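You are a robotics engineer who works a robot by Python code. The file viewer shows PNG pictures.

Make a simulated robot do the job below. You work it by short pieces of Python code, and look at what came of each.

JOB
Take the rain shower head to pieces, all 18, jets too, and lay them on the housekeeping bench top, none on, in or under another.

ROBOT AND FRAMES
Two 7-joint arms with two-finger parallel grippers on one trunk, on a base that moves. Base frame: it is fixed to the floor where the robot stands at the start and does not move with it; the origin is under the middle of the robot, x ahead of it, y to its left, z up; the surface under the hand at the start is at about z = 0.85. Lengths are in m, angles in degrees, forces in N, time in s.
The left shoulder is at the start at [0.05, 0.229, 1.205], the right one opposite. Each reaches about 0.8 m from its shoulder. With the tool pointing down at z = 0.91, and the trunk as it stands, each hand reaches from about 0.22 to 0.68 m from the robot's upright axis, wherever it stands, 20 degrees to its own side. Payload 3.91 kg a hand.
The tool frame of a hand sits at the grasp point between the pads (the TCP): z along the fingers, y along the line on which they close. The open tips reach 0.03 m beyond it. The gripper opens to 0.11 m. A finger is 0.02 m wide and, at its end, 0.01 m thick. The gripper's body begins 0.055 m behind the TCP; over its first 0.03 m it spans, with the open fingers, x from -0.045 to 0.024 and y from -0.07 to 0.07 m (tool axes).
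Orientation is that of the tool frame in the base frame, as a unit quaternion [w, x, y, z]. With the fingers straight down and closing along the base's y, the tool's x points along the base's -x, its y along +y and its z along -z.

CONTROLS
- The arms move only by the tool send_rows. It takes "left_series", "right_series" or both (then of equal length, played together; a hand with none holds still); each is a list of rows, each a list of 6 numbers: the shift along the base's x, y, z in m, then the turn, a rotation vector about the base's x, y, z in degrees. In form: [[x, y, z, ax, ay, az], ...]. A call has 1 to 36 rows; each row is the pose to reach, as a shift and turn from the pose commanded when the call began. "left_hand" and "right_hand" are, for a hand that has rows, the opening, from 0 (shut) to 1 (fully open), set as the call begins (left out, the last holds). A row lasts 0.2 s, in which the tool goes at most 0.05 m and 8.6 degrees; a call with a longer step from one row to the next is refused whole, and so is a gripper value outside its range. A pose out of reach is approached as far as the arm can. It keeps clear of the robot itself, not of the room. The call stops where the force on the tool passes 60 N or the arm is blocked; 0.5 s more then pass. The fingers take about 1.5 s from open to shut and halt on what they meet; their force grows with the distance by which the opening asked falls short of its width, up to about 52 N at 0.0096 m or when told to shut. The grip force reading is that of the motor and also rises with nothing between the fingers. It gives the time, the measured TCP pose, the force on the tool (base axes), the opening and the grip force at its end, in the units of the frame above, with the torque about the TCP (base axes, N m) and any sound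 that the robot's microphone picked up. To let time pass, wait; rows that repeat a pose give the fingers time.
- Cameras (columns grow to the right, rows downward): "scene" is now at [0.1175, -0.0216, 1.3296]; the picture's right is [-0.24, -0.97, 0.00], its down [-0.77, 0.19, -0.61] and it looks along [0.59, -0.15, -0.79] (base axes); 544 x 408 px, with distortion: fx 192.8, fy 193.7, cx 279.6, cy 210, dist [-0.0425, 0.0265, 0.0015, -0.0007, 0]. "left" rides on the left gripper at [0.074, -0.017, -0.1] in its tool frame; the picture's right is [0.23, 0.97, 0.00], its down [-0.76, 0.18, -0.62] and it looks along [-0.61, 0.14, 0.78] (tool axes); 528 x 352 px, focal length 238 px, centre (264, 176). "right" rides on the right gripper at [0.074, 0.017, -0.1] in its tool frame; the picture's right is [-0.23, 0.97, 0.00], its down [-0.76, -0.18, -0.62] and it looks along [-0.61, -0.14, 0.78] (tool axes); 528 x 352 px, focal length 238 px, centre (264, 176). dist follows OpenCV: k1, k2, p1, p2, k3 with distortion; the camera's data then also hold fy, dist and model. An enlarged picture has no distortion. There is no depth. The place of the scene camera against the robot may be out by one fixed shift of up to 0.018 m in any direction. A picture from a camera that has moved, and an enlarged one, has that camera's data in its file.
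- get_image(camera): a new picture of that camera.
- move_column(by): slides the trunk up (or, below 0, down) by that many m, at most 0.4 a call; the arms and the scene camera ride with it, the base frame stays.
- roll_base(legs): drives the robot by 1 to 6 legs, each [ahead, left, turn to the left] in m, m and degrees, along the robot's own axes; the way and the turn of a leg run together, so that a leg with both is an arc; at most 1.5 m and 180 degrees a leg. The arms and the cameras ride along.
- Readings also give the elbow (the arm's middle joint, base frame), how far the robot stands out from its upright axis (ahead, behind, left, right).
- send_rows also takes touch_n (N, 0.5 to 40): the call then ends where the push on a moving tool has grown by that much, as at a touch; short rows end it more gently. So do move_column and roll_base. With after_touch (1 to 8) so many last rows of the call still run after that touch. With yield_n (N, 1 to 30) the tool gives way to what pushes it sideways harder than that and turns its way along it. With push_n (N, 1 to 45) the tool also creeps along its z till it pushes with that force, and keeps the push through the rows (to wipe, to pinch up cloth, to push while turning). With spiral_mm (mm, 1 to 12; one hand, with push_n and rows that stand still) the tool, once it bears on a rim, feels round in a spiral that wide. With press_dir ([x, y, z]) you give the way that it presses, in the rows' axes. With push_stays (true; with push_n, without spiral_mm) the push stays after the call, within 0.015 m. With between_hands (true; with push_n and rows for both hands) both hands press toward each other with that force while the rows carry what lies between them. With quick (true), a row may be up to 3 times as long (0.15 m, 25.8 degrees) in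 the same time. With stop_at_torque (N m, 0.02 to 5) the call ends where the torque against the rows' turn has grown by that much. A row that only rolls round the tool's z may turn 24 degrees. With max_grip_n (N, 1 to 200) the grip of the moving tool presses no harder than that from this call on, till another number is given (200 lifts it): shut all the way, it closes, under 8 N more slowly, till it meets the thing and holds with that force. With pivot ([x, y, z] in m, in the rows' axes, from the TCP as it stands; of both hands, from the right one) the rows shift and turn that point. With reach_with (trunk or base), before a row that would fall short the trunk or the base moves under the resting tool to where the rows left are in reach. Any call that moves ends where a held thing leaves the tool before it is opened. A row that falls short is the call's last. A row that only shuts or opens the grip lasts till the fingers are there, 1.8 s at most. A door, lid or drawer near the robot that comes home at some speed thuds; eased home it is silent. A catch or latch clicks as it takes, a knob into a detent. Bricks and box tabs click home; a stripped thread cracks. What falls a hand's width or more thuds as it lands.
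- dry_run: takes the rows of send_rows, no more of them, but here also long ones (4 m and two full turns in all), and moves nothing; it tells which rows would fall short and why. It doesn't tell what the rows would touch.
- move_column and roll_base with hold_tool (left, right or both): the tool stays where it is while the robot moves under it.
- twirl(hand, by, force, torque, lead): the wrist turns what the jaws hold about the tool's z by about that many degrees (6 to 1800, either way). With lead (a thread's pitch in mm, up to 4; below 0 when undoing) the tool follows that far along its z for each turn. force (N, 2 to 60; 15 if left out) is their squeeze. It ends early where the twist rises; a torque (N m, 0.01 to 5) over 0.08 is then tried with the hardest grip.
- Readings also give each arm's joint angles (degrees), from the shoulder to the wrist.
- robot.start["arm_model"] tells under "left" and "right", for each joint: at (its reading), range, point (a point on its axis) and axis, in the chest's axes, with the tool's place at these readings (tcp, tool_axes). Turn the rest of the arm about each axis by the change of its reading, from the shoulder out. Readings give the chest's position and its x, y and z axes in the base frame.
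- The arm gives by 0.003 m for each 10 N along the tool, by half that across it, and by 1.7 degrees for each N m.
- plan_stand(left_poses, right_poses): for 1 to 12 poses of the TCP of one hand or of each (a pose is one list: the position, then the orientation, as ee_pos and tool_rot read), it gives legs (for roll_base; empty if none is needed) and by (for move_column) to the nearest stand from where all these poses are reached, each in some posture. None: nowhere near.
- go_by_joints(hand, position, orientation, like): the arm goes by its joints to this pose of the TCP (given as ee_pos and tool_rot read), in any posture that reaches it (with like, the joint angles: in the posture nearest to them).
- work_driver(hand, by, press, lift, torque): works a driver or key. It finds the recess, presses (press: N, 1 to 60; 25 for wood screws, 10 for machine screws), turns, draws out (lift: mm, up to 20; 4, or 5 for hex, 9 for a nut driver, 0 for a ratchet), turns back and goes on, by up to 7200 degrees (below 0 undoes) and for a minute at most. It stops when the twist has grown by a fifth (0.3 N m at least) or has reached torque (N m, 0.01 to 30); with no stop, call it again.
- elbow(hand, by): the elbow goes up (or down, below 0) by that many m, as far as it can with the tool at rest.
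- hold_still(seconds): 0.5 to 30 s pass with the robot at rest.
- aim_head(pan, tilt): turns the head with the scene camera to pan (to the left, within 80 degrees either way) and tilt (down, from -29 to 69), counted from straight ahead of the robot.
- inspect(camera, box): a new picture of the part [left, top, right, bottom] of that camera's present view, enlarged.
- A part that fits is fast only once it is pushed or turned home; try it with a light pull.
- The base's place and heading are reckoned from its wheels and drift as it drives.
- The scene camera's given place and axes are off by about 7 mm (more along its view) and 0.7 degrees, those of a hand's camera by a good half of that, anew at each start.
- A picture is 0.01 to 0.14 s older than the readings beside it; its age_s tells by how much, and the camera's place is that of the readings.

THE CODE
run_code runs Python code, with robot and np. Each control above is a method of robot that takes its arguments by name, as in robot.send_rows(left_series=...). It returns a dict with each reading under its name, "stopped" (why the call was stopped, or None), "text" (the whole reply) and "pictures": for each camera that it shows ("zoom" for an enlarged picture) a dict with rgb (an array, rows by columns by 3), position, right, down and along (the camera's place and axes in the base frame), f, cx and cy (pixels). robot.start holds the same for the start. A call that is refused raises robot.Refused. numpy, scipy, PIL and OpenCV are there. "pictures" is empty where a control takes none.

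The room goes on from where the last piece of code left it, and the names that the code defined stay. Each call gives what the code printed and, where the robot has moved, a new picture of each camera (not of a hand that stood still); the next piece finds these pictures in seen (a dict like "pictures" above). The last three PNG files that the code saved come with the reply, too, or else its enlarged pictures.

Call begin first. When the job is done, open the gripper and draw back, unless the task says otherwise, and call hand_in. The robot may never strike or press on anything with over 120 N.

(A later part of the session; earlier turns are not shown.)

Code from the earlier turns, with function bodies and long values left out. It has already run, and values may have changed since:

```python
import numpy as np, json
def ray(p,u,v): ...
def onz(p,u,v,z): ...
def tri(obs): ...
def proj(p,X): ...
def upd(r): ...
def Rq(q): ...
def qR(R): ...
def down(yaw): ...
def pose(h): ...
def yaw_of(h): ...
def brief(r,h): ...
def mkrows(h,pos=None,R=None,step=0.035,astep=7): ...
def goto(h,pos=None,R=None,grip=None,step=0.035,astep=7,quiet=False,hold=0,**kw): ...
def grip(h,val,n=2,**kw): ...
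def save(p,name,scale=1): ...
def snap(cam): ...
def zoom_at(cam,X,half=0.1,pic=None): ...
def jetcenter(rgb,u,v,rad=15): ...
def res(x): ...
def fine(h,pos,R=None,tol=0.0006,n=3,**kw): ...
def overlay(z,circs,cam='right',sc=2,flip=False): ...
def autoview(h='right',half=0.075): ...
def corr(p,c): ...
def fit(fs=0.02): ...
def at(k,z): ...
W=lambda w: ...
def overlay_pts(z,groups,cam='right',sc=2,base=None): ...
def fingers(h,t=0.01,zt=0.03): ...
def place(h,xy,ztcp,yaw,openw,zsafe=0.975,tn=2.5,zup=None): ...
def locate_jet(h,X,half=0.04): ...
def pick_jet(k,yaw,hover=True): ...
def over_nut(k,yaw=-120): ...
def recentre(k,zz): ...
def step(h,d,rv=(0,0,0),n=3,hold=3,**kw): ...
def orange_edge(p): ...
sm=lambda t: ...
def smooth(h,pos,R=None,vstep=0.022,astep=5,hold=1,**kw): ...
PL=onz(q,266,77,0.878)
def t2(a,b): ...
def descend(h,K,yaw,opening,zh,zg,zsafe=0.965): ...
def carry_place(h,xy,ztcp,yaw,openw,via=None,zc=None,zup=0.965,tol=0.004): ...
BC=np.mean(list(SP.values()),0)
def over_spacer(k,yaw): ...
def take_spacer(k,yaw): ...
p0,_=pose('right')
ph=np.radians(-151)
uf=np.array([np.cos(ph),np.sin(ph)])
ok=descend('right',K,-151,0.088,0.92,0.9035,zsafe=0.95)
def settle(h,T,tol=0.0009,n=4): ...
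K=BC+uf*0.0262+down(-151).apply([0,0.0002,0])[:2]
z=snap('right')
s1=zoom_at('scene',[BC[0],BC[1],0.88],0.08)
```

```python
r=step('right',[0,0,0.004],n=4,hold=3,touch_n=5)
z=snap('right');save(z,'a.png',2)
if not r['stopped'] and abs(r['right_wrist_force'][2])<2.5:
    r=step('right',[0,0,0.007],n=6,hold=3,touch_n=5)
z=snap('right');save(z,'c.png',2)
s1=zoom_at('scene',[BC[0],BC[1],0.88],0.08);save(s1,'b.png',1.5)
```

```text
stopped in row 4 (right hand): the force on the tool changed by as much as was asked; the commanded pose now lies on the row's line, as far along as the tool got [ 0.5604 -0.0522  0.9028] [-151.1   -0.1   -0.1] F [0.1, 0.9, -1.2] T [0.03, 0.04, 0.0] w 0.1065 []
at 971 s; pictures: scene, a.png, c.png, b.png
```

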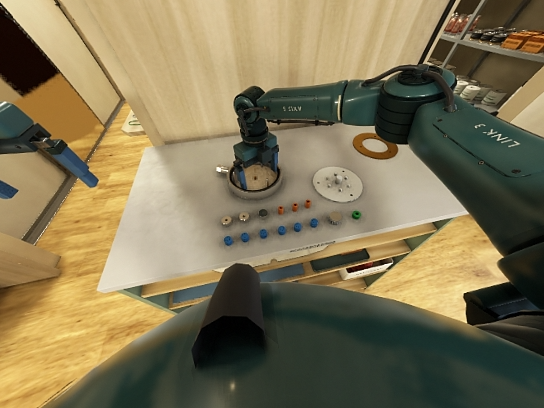

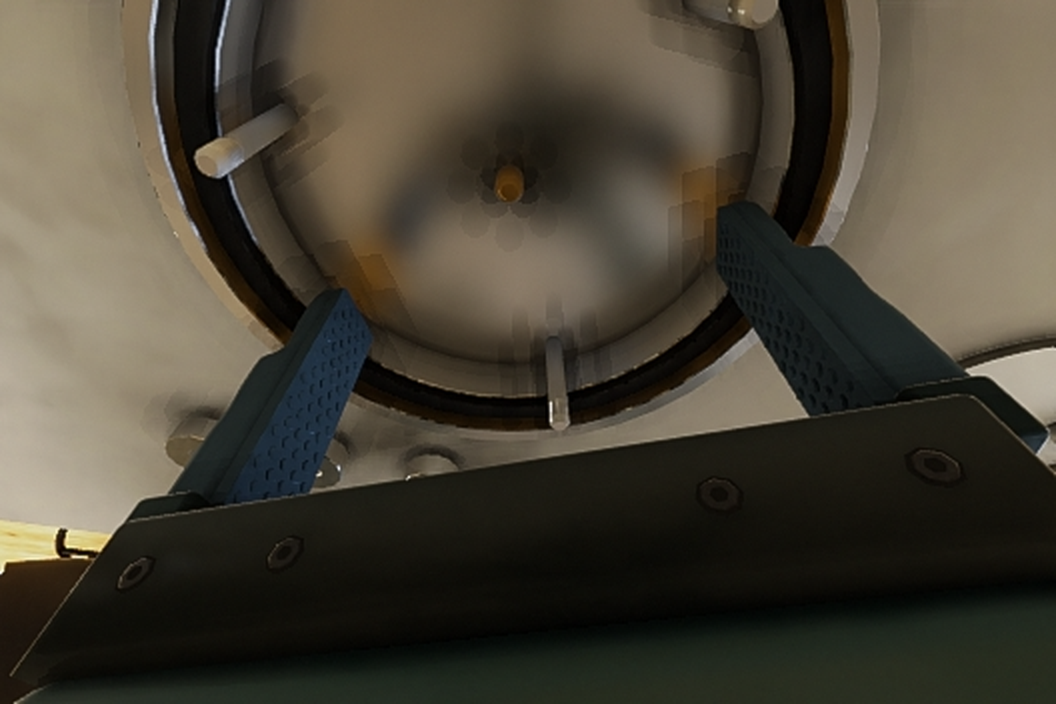

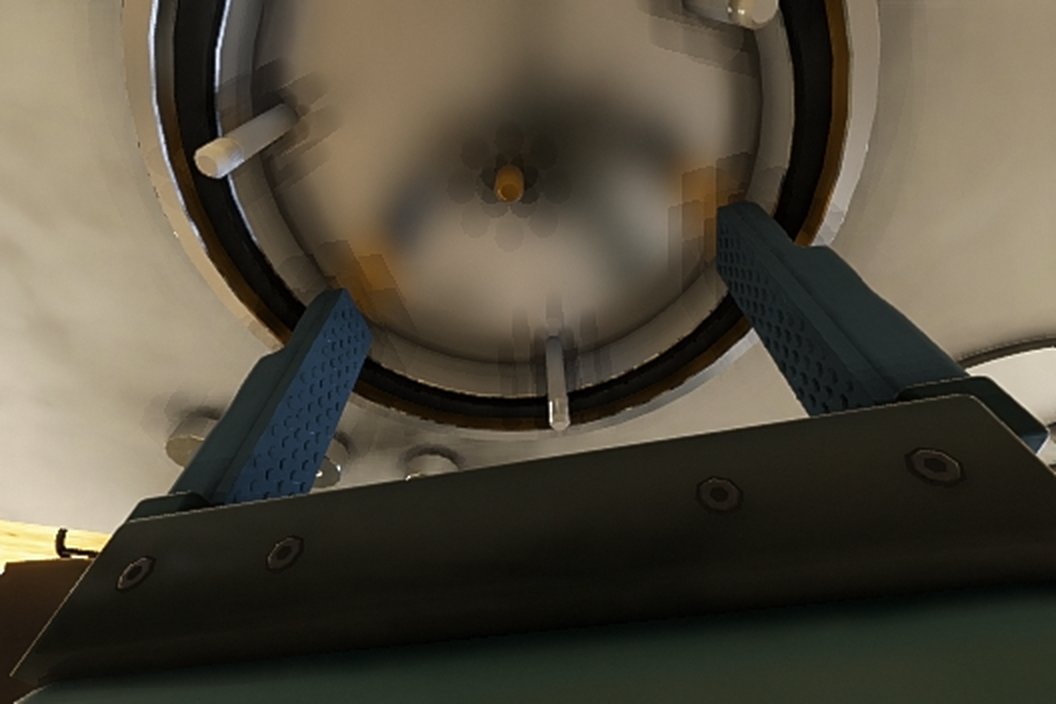

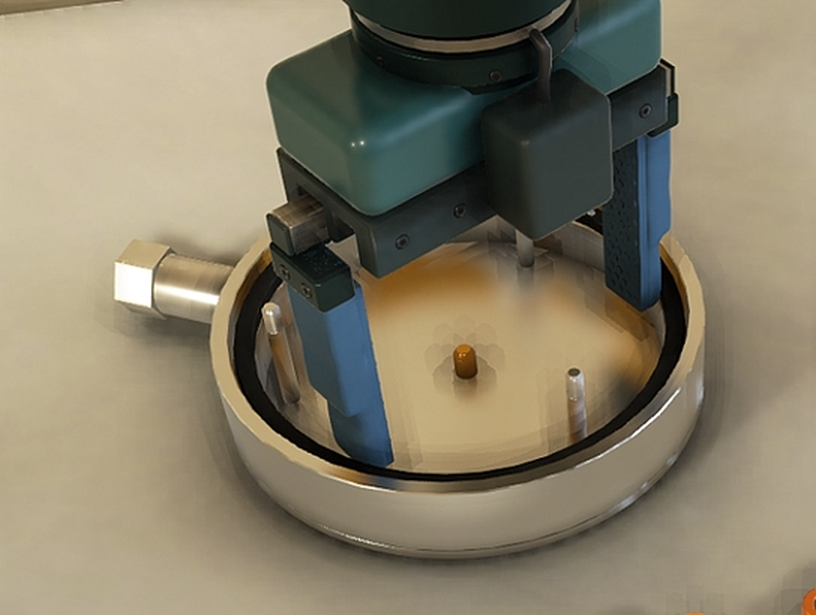

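```python
r=upd(robot.send_rows(right_series=[[0]*6]*3,right_hand=W(0.098)))
r=step('right',[0,0,0.003],n=3,hold=3)
for i in range(3):
    e=0.9060-pose('right')[0][2]
    if abs(e)<0.0005: break
    r=step('right',[0,0,e*0.7],n=2,hold=3)
print('s',(pose('right')[0][:2]-BC)@uf,'lat',(pose('right')[0][:2]-BC)@down(-151).apply([0,1,0])[:2])
r=upd(robot.send_rows(right_series=[[0]*6]*6,right_hand=1.0));brief(r,'right')
r=step('right',[0,0,0.004],n=4,hold=3,touch_n=4)
z=snap('right');save(z,'a.png',2)
s1=zoom_at('scene',[BC[0],BC[1],0.88],0.08);save(s1,'b.png',1.5)
```

```text
None [ 0.5607 -0.0516  0.9065] [-151.1   -0.1   -0.1] F [-0.2, -0.1, 0.1] T [0.0, 0.0, -0.02] w 0.0986 []
s 0.02564559545589418 lat -0.0004191132720934164
[right] t=975.1 stop=None pos=[ 0.5607 -0.0517  0.9064] ypr=[-151.1   -0.1   -0.1] F=[0.1, -0.1, -0.1] T=[0.0, 0.03, 0.0] w=0.1084 g=0.0 j=[90.7, 10.5, -104.3, 61.9, -82.7, 77.9, 21.7]
   > right joints allow a turn about the tool's z of: [150.0, -190.0]
None [ 0.5604 -0.0522  0.9103] [-151.1   -0.1   -0.1] F [0.0, -0.3, -0.6] T [0.03, 0.01, -0.02] w 0.1084 []
at 977 s; pictures: scene, right, a.png, b.png
```

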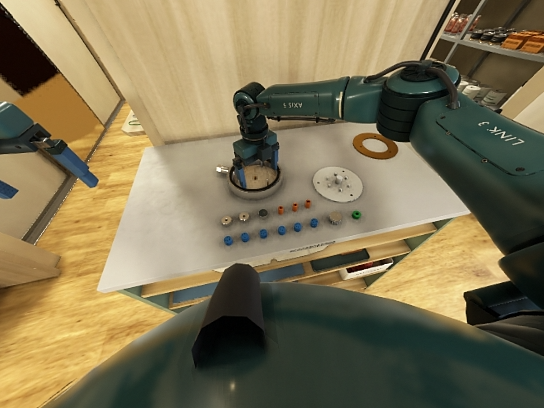

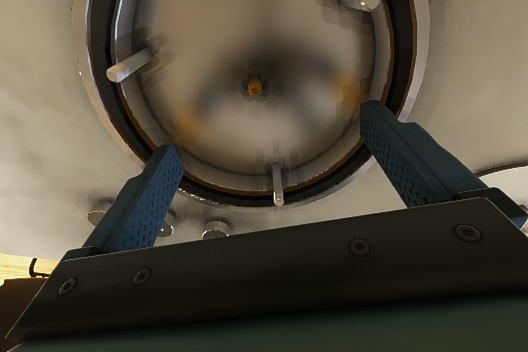

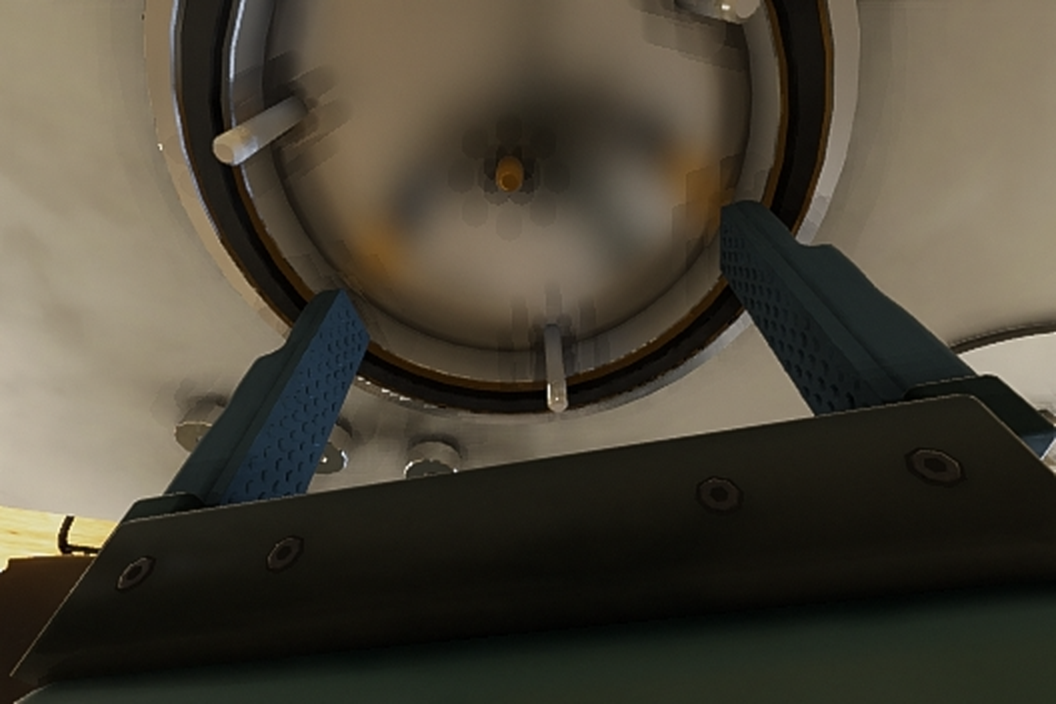

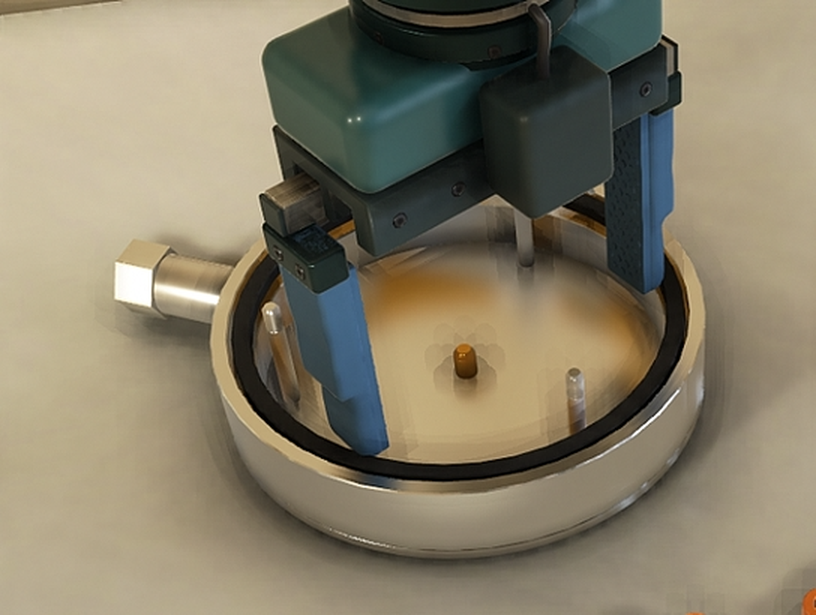

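```python
r=step('right',[0,0,0.009],n=8,hold=3,touch_n=4)
z=snap('right');save(z,'a.png',2)
s1=zoom_at('scene',[BC[0],BC[1],0.88],0.08);save(s1,'b.png',1.5)
```

```text
None [ 0.5601 -0.0517  0.92  ] [-151.1   -0.1   -0.1] F [0.0, 0.7, -0.3] T [0.03, -0.01, 0.02] w 0.1084 []
at 979 s; pictures: scene, right, a.png, b.png
```

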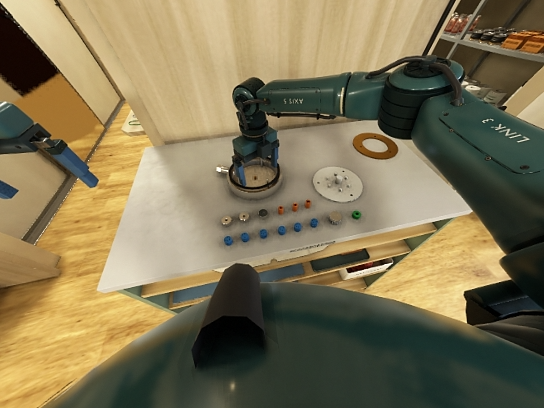

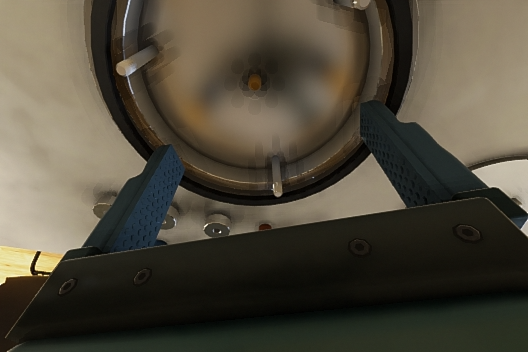

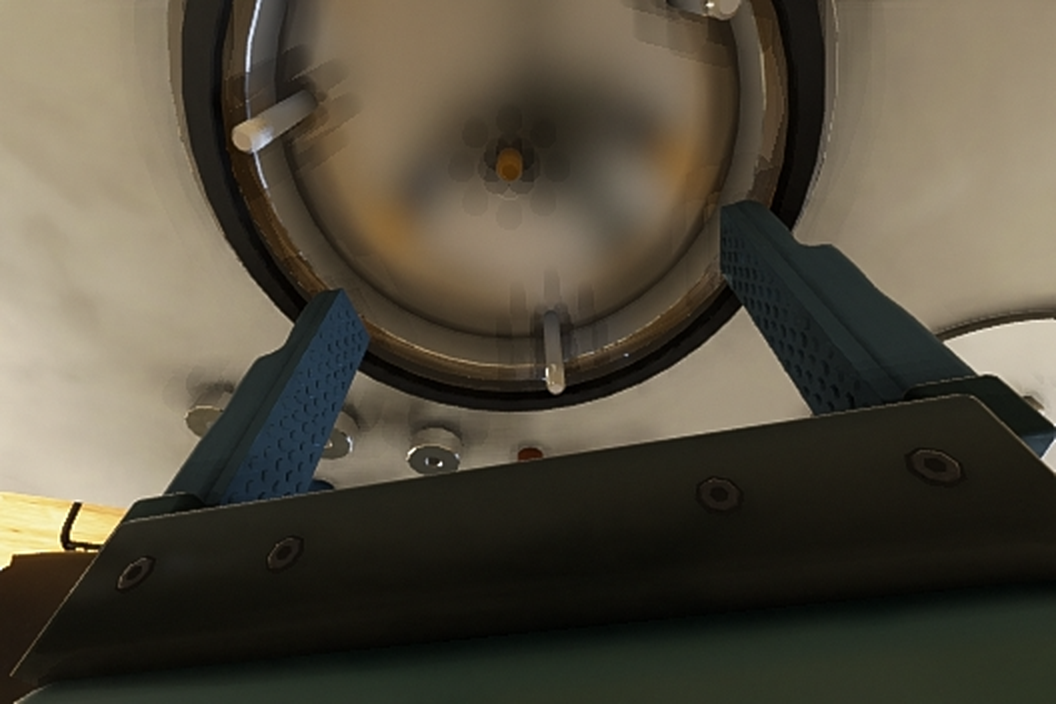

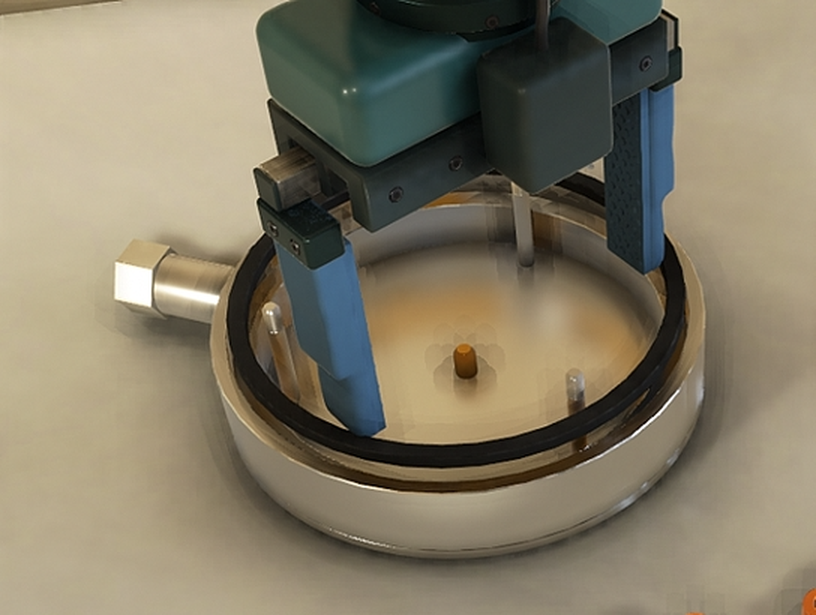

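```python
r=step('right',[0,0,0.021],n=10,hold=2,touch_n=4)
pa=snap('right')
s1=zoom_at('scene',[BC[0],BC[1],0.89],0.09);save(s1,'a.png',1.3)
ok=not r['stopped'] and r['right_width']<0.1093
if ok:
    r=smooth('right',[0.53,-0.24,0.940],None,vstep=0.010); ok=not r['stopped'] and r['right_width']<0.1093
pb=snap('right')
save(np.hstack([pa['rgb'],pb['rgb']]),'b.png',1.5)
```

```text
None [ 0.5596 -0.0537  0.9403] [-151.1   -0.1   -0.1] F [0.4, -0.3, 0.0] T [0.0, 0.0, 0.02] w 0.1084 []
[right] t=988.0 stop=None pos=[ 0.5295 -0.2386  0.9416] ypr=[-151.1   -0.1   -0.1] F=[0.9, -0.4, -1.0] T=[-0.03, 0.01, 0.0] w=0.1084 g=0.1 j=[95.9, 41.3, -104.1, 83.8, -84.5, 80.4, 12.5]
   > right joints allow a turn about the tool's z of: [160.0, -180.0]
at 988 s; pictures: scene, right, a.png, b.png
```

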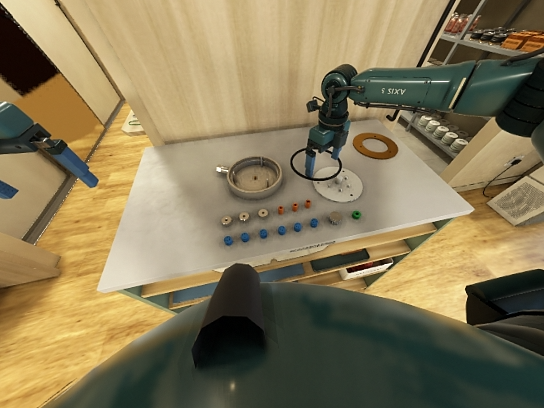

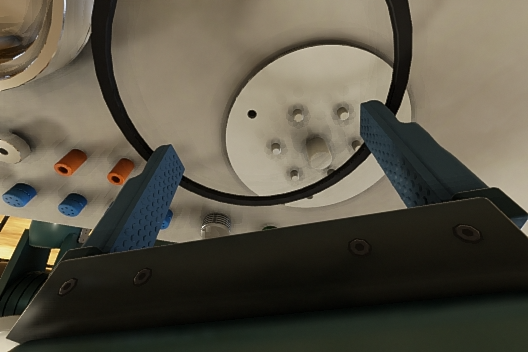

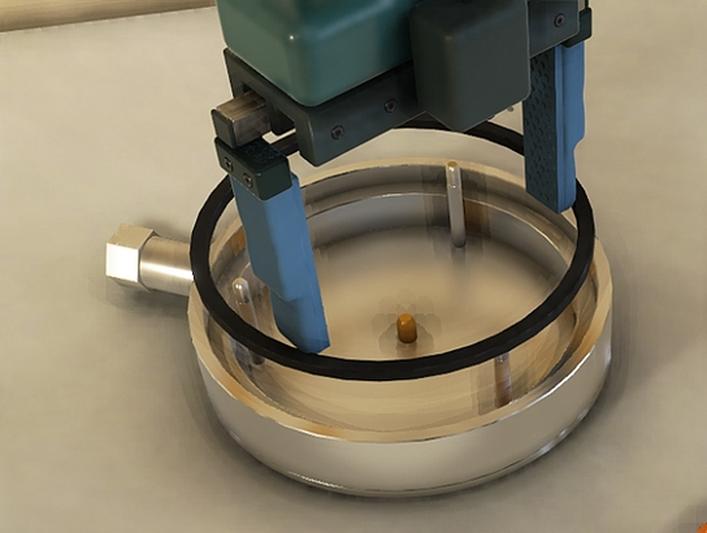

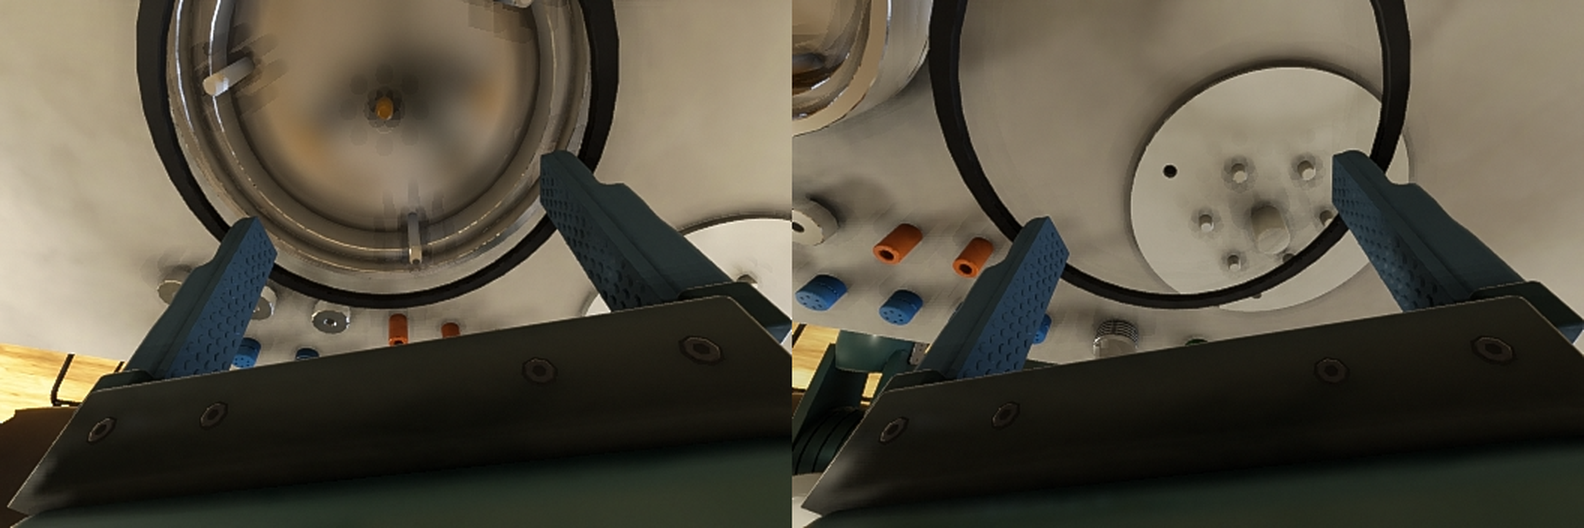

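```python
r=smooth('right',[0.432,-0.498,0.926],None,vstep=0.012); ok=not r['stopped'] and r['right_width']<0.1093
if ok:
    r=smooth('right',[0.432,-0.498,0.890],None,vstep=0.008)
    p0,_=pose('right')
    r=goto('right',[p0[0],p0[1],0.877],None,step=0.001,touch_n=2.5)
    print(pose('right')[0])
s1=zoom_at('scene',[0.455,-0.485,0.86],0.11)
```

```text
[right] t=995.1 stop=None pos=[ 0.4327 -0.4995  0.9248] ypr=[-151.1   -0.1   -0.1] F=[0.9, -0.5, -0.2] T=[0.0, 0.03, -0.02] w=0.1085 g=0.1 j=[94.4, 77.0, -104.3, 86.6, -88.5, 80.1, -19.5]
   > right joints allow a turn about the tool's z of: [190.0, -150.0]
[right] t=996.9 stop=None pos=[ 0.4324 -0.4972  0.8893] ypr=[-151.1   -0.1   -0.1] F=[-0.4, -0.3, 0.3] T=[0.0, 0.03, -0.03] w=0.1085 g=0.1 j=[90.2, 76.1, -105.4, 85.9, -88.9, 74.8, -19.2]
   > right joints allow a turn about the tool's z of: [190.0, -150.0]
[right] t=999.7 stop=stopped in row 11 (right hand): the force on the tool changed by as much as was asked; the commanded pose now lies on the row's line, as far along as the tool got pos=[ 0.4327 -0.4964  0.8823] ypr=[-151.1   -0.1   -0.1] F=[0.9, -0.7, 0.4] T=[0.0, -0.02, -0.02] w=0.1085 g=0.0 j=[89.2, 75.7, -105.6, 85.6, -89.0, 73.6, -19.1]
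   > right joints allow a turn about the tool's z of: [190.0, -150.0]
   > stopped in row 11 (right hand): the force on the tool changed by as much as was asked; the commanded pose now lies on the row's line, as far along as the tool got
[ 0.4327 -0.4964  0.8823]
at 1000 s; pictures: scene, right, 698_zoom.png
```

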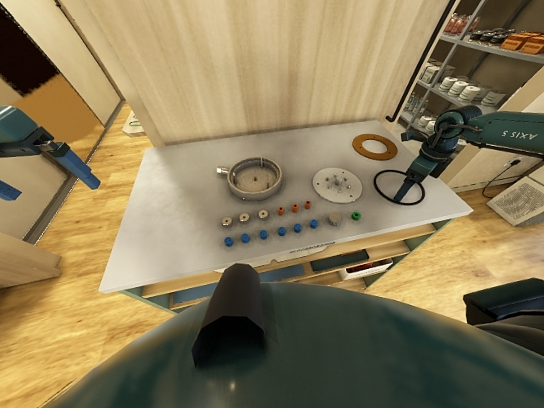

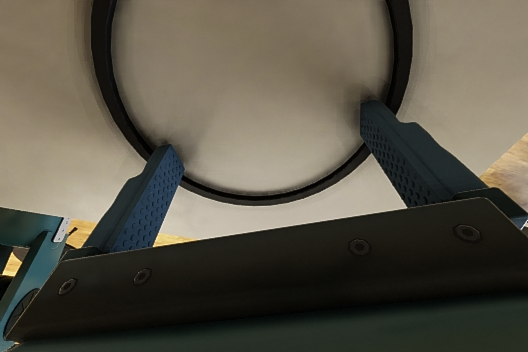

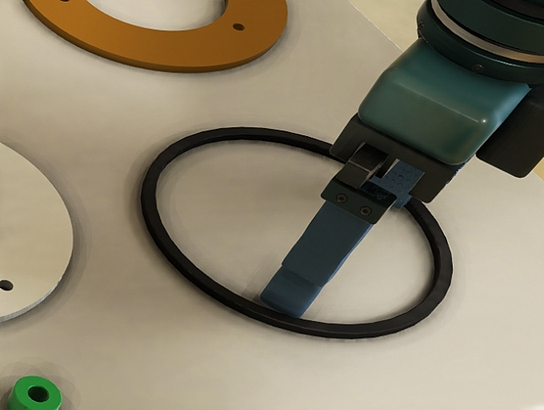

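```python
r=upd(robot.send_rows(right_series=[[0]*6]*4,right_hand=W(0.08)));brief(r,'right')
r=step('right',[0,0,0.02],n=4,hold=0)
r=goto('right',[0.44,-0.47,1.03],down(-120),quiet=True)
r=goto('right',[0.45,-0.43,1.05],down(-60),grip=1.0,hold=2)
pa=snap('right')
r=goto('right',[0.58,0.03,1.02],down(-80),hold=3)
zb=zoom_at('right',[BC[0],BC[1]+0.02,0.87],0.12)
save(pa,'a.png',1.6);save(zb,'b.png',2)
```

```text
[right] t=1001.2 stop=None pos=[ 0.4326 -0.4967  0.8822] ypr=[-151.1   -0.1   -0.1] F=[0.2, -0.3, -1.1] T=[-0.01, -0.06, 0.02] w=0.0797 g=0.1 j=[89.2, 75.8, -105.6, 85.6, -89.0, 73.6, -19.2]
   > right joints allow a turn about the tool's z of: [190.0, -150.0]
None [ 0.4322 -0.4967  0.9024] [-151.1   -0.1   -0.1] F [0.9, 0.0, 0.6] T [0.02, 0.01, 0.02] w 0.0797 []
[right] t=1006.2 stop=None pos=[ 0.4506 -0.4328  1.0494] ypr=[-59.7   0.1  -0.2] F=[0.2, 0.1, 0.1] T=[0.06, 0.01, -0.02] w=0.1103 g=0.1 j=[103.1, 71.0, -93.1, 91.2, -85.7, 99.3, -99.8]
   > right joints allow a turn about the tool's z of: [270.0, -70.0]
[right] t=1009.8 stop=None pos=[0.5806 0.0328 1.0196] ypr=[-80.1   0.2  -0.1] F=[0.2, -0.8, -0.7] T=[-0.01, -0.03, -0.02] w=0.1103 g=0.0 j=[96.5, -9.1, -94.7, 34.7, -81.6, 92.3, -56.2]
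   > right joints allow a turn about the tool's z of: [230.0, -110.0]
at 1010 s; pictures: scene, right, a.png, b.png
```

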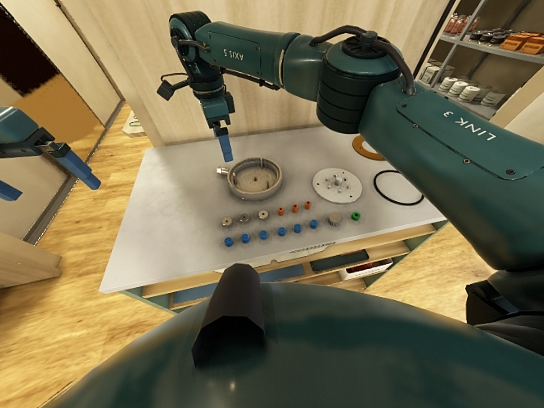

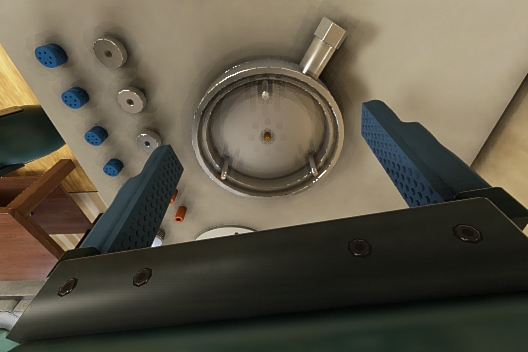

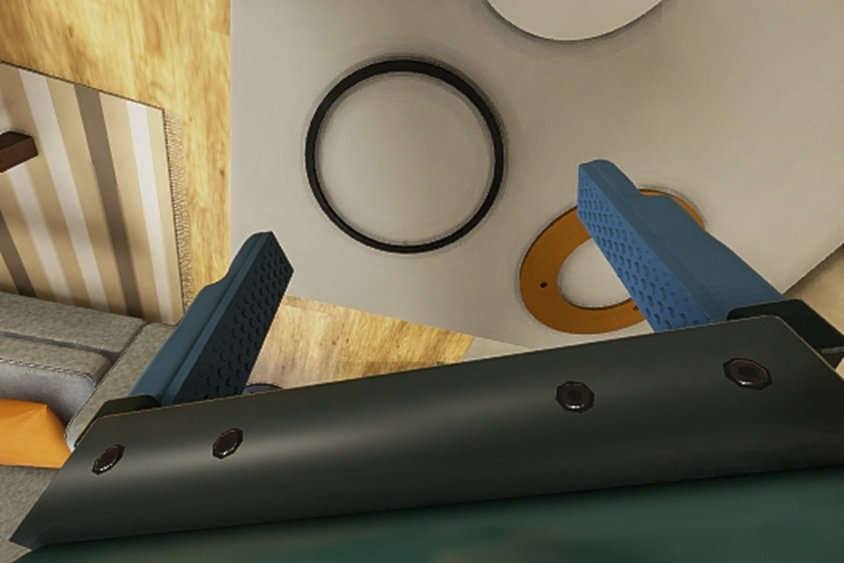

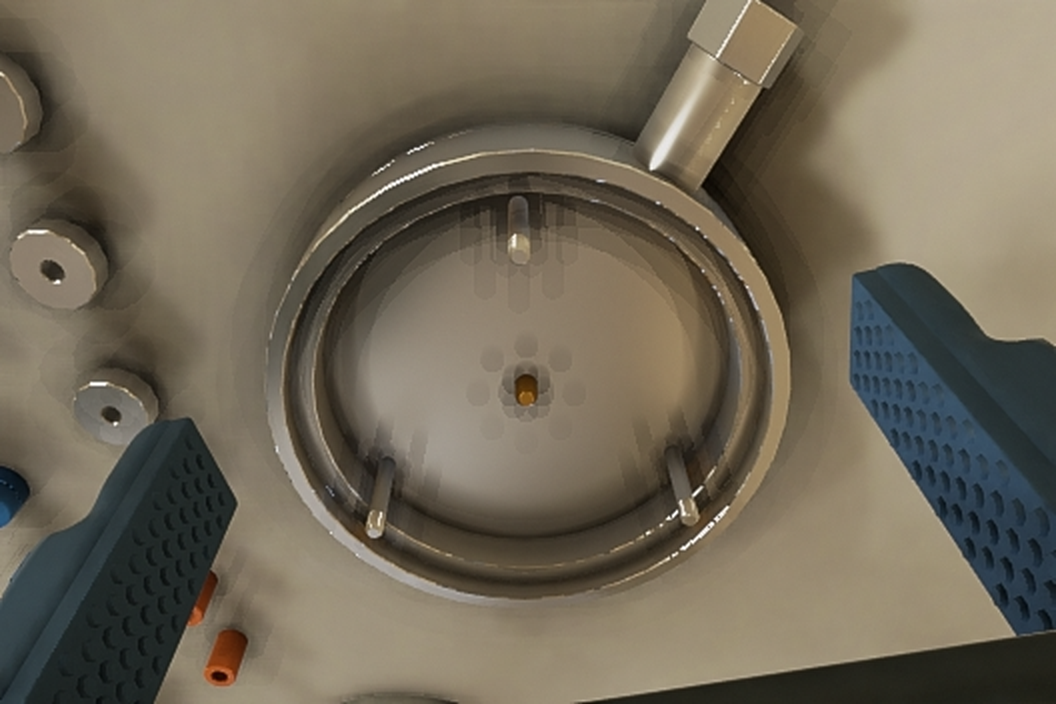

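```python
K=np.array([0.5833,-0.0397])
ok=descend('right',K,-60,0.02,0.905,0.889)
if ok:
    r=upd(robot.send_rows(right_series=[[0]*6]*3,right_hand=0.0,max_grip_n=15));brief(r,'right')
    r=upd(robot.hold_still(seconds=0.6));brief(r,'right')
    r=step('right',[0,0,0.006],n=8,hold=2,touch_n=5)
    z=zoom_at('right',[*K,0.86],0.03)
```

```text
fine right [ 0.585  -0.0389  0.9064] [-60.3  -0.1  -0.2]
[right] t=1015.2 stop=None pos=[ 0.5813 -0.0392  0.8888] ypr=[-60.2  -0.2   0.3] F=[-0.8, 0.5, -0.9] T=[0.0, -0.02, 0.0] w=0.0205 g=0.0 j=[84.8, 4.8, -98.9, 49.8, -87.8, 79.2, -74.8]
   > right joints allow a turn about the tool's z of: [250.0, -90.0]
[right] t=1016.8 stop=None pos=[ 0.5805 -0.0399  0.8895] ypr=[-60.1   0.    0.2] F=[-2.9, -2.2, 0.3] T=[-0.01, 0.01, 0.0] w=0.0077 g=42.0 j=[84.8, 4.7, -98.9, 49.5, -87.7, 79.5, -74.9]
   > right joints allow a turn about the tool's z of: [250.0, -90.0]
[right] t=1017.4 stop=None pos=[ 0.5805 -0.0399  0.8895] ypr=[-60.1   0.    0.2] F=[-3.2, -1.5, 1.7] T=[-0.01, 0.08, 0.01] w=0.0077 g=41.6 j=[84.8, 4.7, -98.9, 49.5, -87.7, 79.5, -74.9]
stopped in row 6 (right hand): the force on the tool changed by as much as was asked; the commanded pose now lies on the row's line, as far along as the tool got [ 0.5806 -0.0399  0.8895] [-60.2   0.2   0.1] F [0.5, -1.0, -0.4] T [0.0, 0.01, -0.05] w 0.0077 []
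at 1019 s; pictures: scene, right, 718_zoom.png
```

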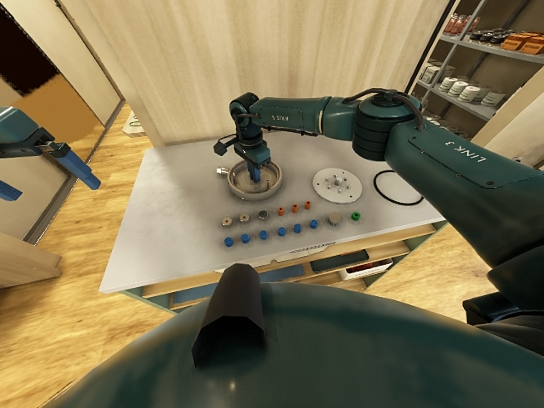

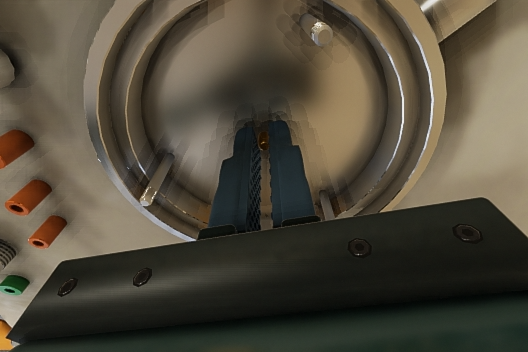

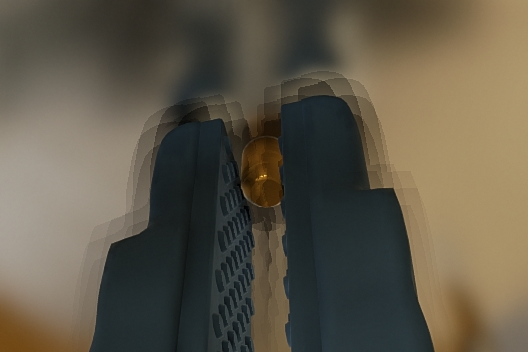

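```python
r=upd(robot.send_rows(right_series=[[0]*6]*3,right_hand=W(0.03),max_grip_n=200));brief(r,'right')
r=step('right',[0,0,0.03],n=5,hold=0)
p0,_=pose('right')
r=goto('right',[p0[0],p0[1],1.03],None,quiet=True)
r=goto('right',[0.40,-0.06,1.08],down(-10),grip=1.0,hold=2)
pa=snap('right')
r=goto('right',[0.40,-0.42,1.16],down(0),hold=2)
r=upd(robot.hold_still(seconds=2))
a=robot.inspect(camera='scene',box=[205,135,375,262])['pictures']['zoom']
b=robot.inspect(camera='scene',box=[290,110,480,252])['pictures']['zoom']
save(a,'a.png',1.7);save(b,'b.png',1.7);save(pa,'c.png',1.6)
```

```text
[right] t=1020.2 stop=None pos=[ 0.5826 -0.0391  0.8893] ypr=[-59.8  -0.2   0. ] F=[1.0, -0.5, -0.5] T=[-0.04, 0.0, 0.0] w=0.0295 g=0.0 j=[84.8, 4.5, -98.9, 49.2, -87.8, 79.5, -75.1]
   > right joints allow a turn about the tool's z of: [250.0, -90.0]
None [ 0.5833 -0.0389  0.9192] [-59.8  -0.2   0. ] F [-0.1, -0.6, -0.3] T [-0.01, 0.0, -0.02] w 0.0295 []
[right] t=1025.1 stop=None pos=[ 0.3984 -0.0607  1.0781] ypr=[-9.9  0.1  0.2] F=[-0.7, 0.5, -0.3] T=[-0.02, 0.02, 0.01] w=0.1102 g=0.0 j=[103.3, 26.6, -86.1, 105.4, -75.6, 96.0, -90.0]
   > right joints allow a turn about the tool's z of: [300.0, -80.0]
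[right] t=1027.9 stop=None pos=[ 0.3977 -0.4214  1.1604] ypr=[-0.2  0.1  0. ] F=[0.1, 0.6, -0.5] T=[0.0, 0.02, -0.02] w=0.1102 g=0.1 j=[118.9, 72.8, -91.1, 95.8, -78.2, 115.5, -154.3]
   > right joints allow a turn about the tool's z of: [320.0, -10.0]
at 1030 s; pictures: scene, right, a.png, b.png, c.png
```

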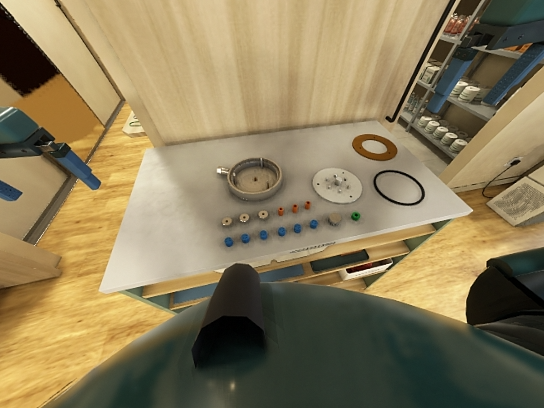

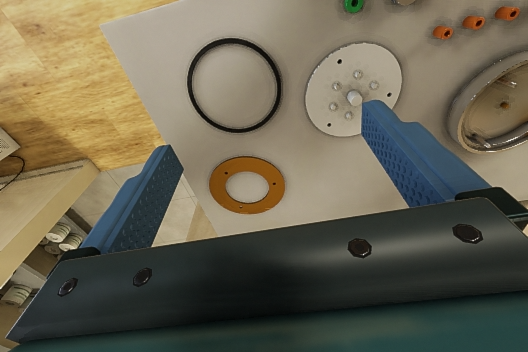

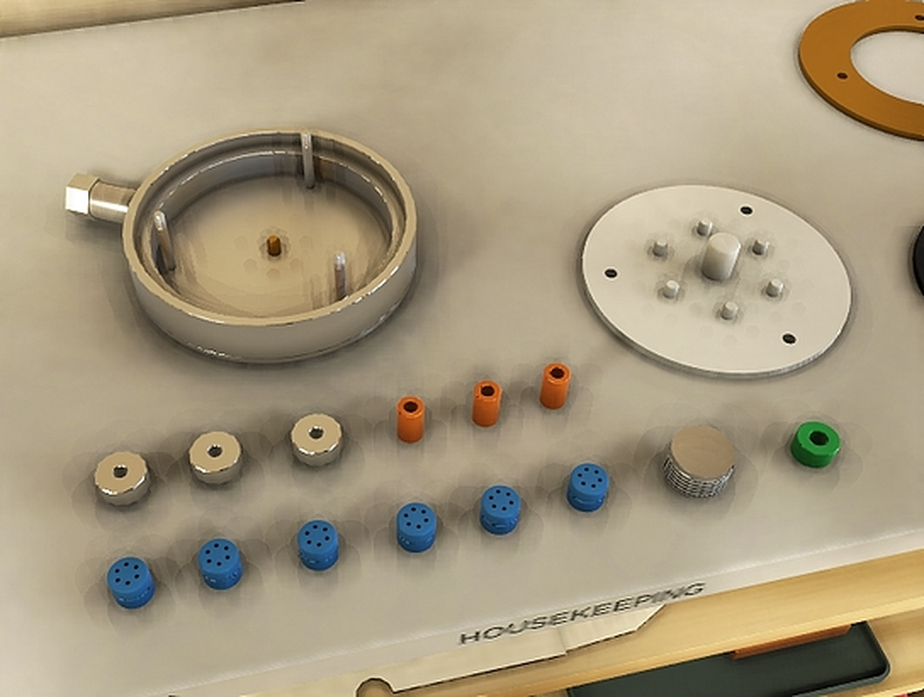

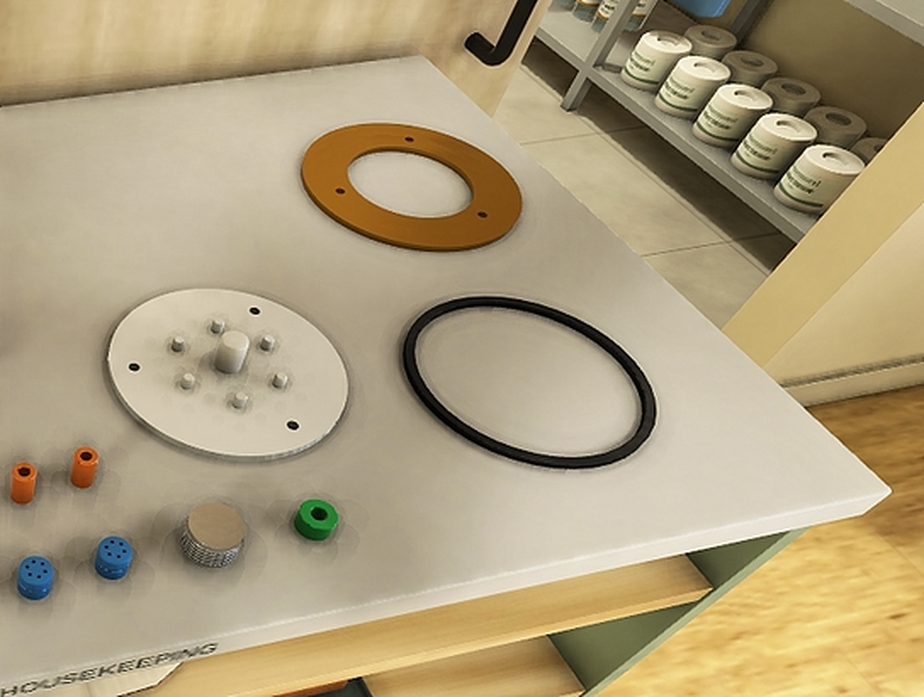

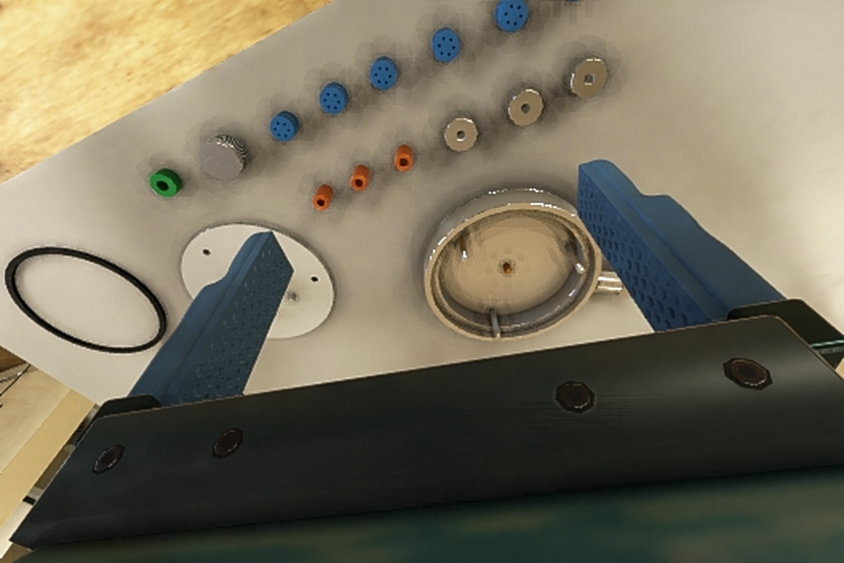

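```python
r=goto('right',[0.49,-0.27,0.98],down(-60),hold=2,quiet=True)
upd(robot.hold_still(seconds=0.6))
z=zoom_at('right',[PL[0],PL[1],0.87],0.08)
save(overlay(z,[([PL[0],PL[1],0.880],0.009),([PL[0],PL[1],0.855],0.079),([PL[0],PL[1],0.855],0.009)]),'a.png')
```

```text
at 1033 s; pictures: scene, right, a.png
```

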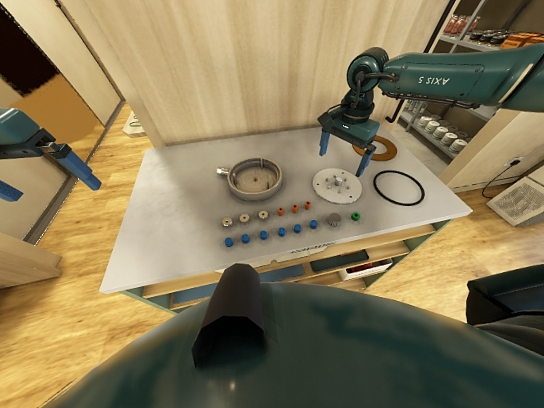

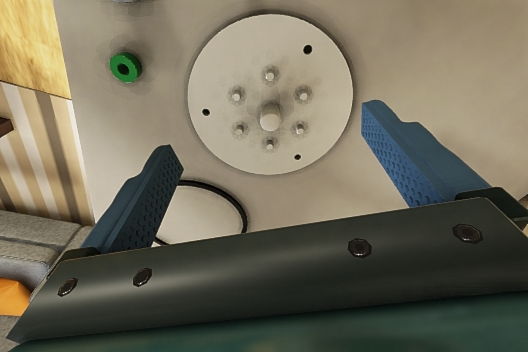

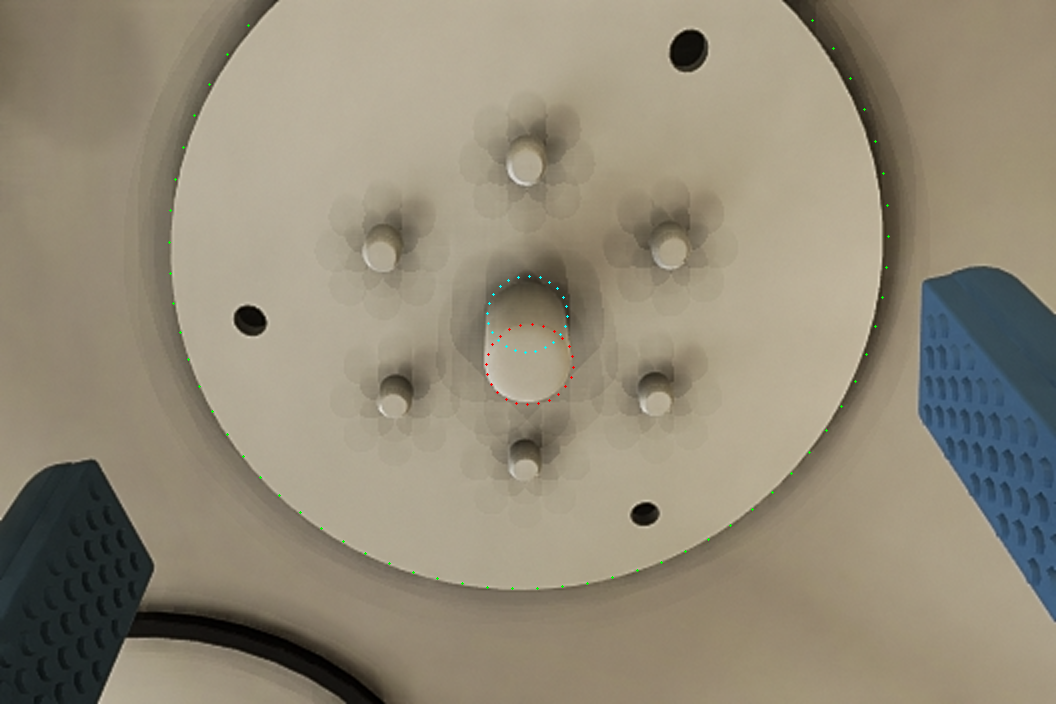

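```python
K=np.array([PL[0]-0.0005,PL[1]-0.0003]); yaw=-73
ok=descend('right',K,yaw,0.029,0.917,0.8895)
if ok:
    settle('right',[K[0],K[1],0.8895],tol=0.0013,n=2)
    r=upd(robot.send_rows(right_series=[[0]*6]*3,right_hand=0.0,max_grip_n=30));brief(r,'right')
    r=upd(robot.hold_still(seconds=0.6));brief(r,'right'); zg=pose('right')[0][2]
    r=step('right',[0,0,0.015],n=6,hold=3,touch_n=8)
    if not r['stopped']: r=step('right',[0.03,0,0],n=8,hold=2)
    if not r['stopped']:
        p0,_=pose('right')
        r=goto('right',[p0[0],p0[1],zg-0.006],None,step=0.0012,touch_n=3.5)
        print(zg,pose('right')[0])
        if r['stopped'] and abs(pose('right')[0][2]-zg)<0.003:
            r=upd(robot.send_rows(right_series=[[0]*6]*3,right_hand=W(0.030)))
            r=step('right',[0,0,0.035],n=6,hold=0)
            p0,_=pose('right'); r=goto('right',[p0[0],p0[1],1.0],None,quiet=True)
            r=goto('right',[0.40,-0.42,1.16],down(-10),grip=1.0,hold=2)
            r=upd(robot.hold_still(seconds=2))
a=robot.inspect(camera='scene',box=[205,95,445,275])['pictures']['zoom'];save(a,'a.png',2)
```

```text
fine right [ 0.5067 -0.2923  0.9177] [-72.9  -0.2   0.1]
[right] t=1038.9 stop=None pos=[ 0.5037 -0.2932  0.8886] ypr=[-72.9  -0.2   0.1] F=[-0.4, 0.4, 0.2] T=[0.0, -0.03, 0.03] w=0.0296 g=0.1 j=[89.3, 50.2, -104.7, 88.1, -90.0, 74.6, -69.1]
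   > right joints allow a turn about the tool's z of: [240.0, -100.0]
None [ 0.5059 -0.2916  0.891 ] [-72.9  -0.2   0.1] F [0.4, 0.8, 0.5] T [-0.03, 0.0, 0.03] w 0.0296 []
None [ 0.5067 -0.2914  0.8892] [-72.9  -0.2   0.1] F [-0.5, 0.3, 0.2] T [0.01, -0.01, -0.05] w 0.0296 []
[right] t=1042.3 stop=None pos=[ 0.5066 -0.2921  0.89  ] ypr=[-72.9  -0.2   0. ] F=[1.1, 0.4, 0.0] T=[-0.08, 0.03, -0.03] w=0.0168 g=30.9 j=[89.2, 49.7, -104.5, 87.3, -89.8, 74.7, -69.5]
   > right joints allow a turn about the tool's z of: [240.0, -100.0]
[right] t=1042.9 stop=None pos=[ 0.5064 -0.2923  0.89  ] ypr=[-72.9  -0.2   0. ] F=[-0.8, 1.0, 0.4] T=[0.05, 0.11, 0.01] w=0.0168 g=30.1 j=[89.2, 49.7, -104.6, 87.3, -89.8, 74.8, -69.4]
None [ 0.507  -0.2911  0.9045] [-72.9  -0.2   0. ] F [-0.9, 0.2, -1.0] T [0.02, 0.04, 0.0] w 0.0168 []
None [ 0.5385 -0.2904  0.9028] [-72.9  -0.2   0. ] F [-0.1, 0.3, -1.4] T [0.01, 0.02, -0.04] w 0.0168 []
[right] t=1050.7 stop=stopped in row 16 (right hand): the force on the tool changed by as much as was asked; the commanded pose now lies on the row's line, as far along as the tool got pos=[ 0.537  -0.2905  0.8891] ypr=[-72.9  -0.2   0. ] F=[-0.2, 0.0, 0.3] T=[0.08, 0.09, 0.0] w=0.0168 g=30.3 j=[87.7, 44.8, -103.6, 77.9, -88.4, 74.7, -73.9]
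   > right joints allow a turn about the tool's z of: [240.0, -90.0]
   > stopped in row 16 (right hand): the force on the tool changed by as much as was asked; the commanded pose now lies on the row's line, as far along as the tool got
0.89 [ 0.537  -0.2905  0.8891]
None [ 0.5361 -0.2908  0.9225] [-72.9  -0.2   0. ] F [-0.3, 0.6, 0.4] T [0.03, -0.04, -0.01] w 0.03 []
[right] t=1057.0 stop=None pos=[ 0.4022 -0.4244  1.1575] ypr=[-9.8  0.3  0. ] F=[-0.2, -0.5, 0.4] T=[-0.01, -0.01, 0.02] w=0.1099 g=0.1 j=[115.2, 73.2, -88.5, 95.8, -79.4, 114.9, -145.2]
   > right joints allow a turn about the tool's z of: [310.0, -20.0]
at 1059 s; pictures: scene, right, a.png
```

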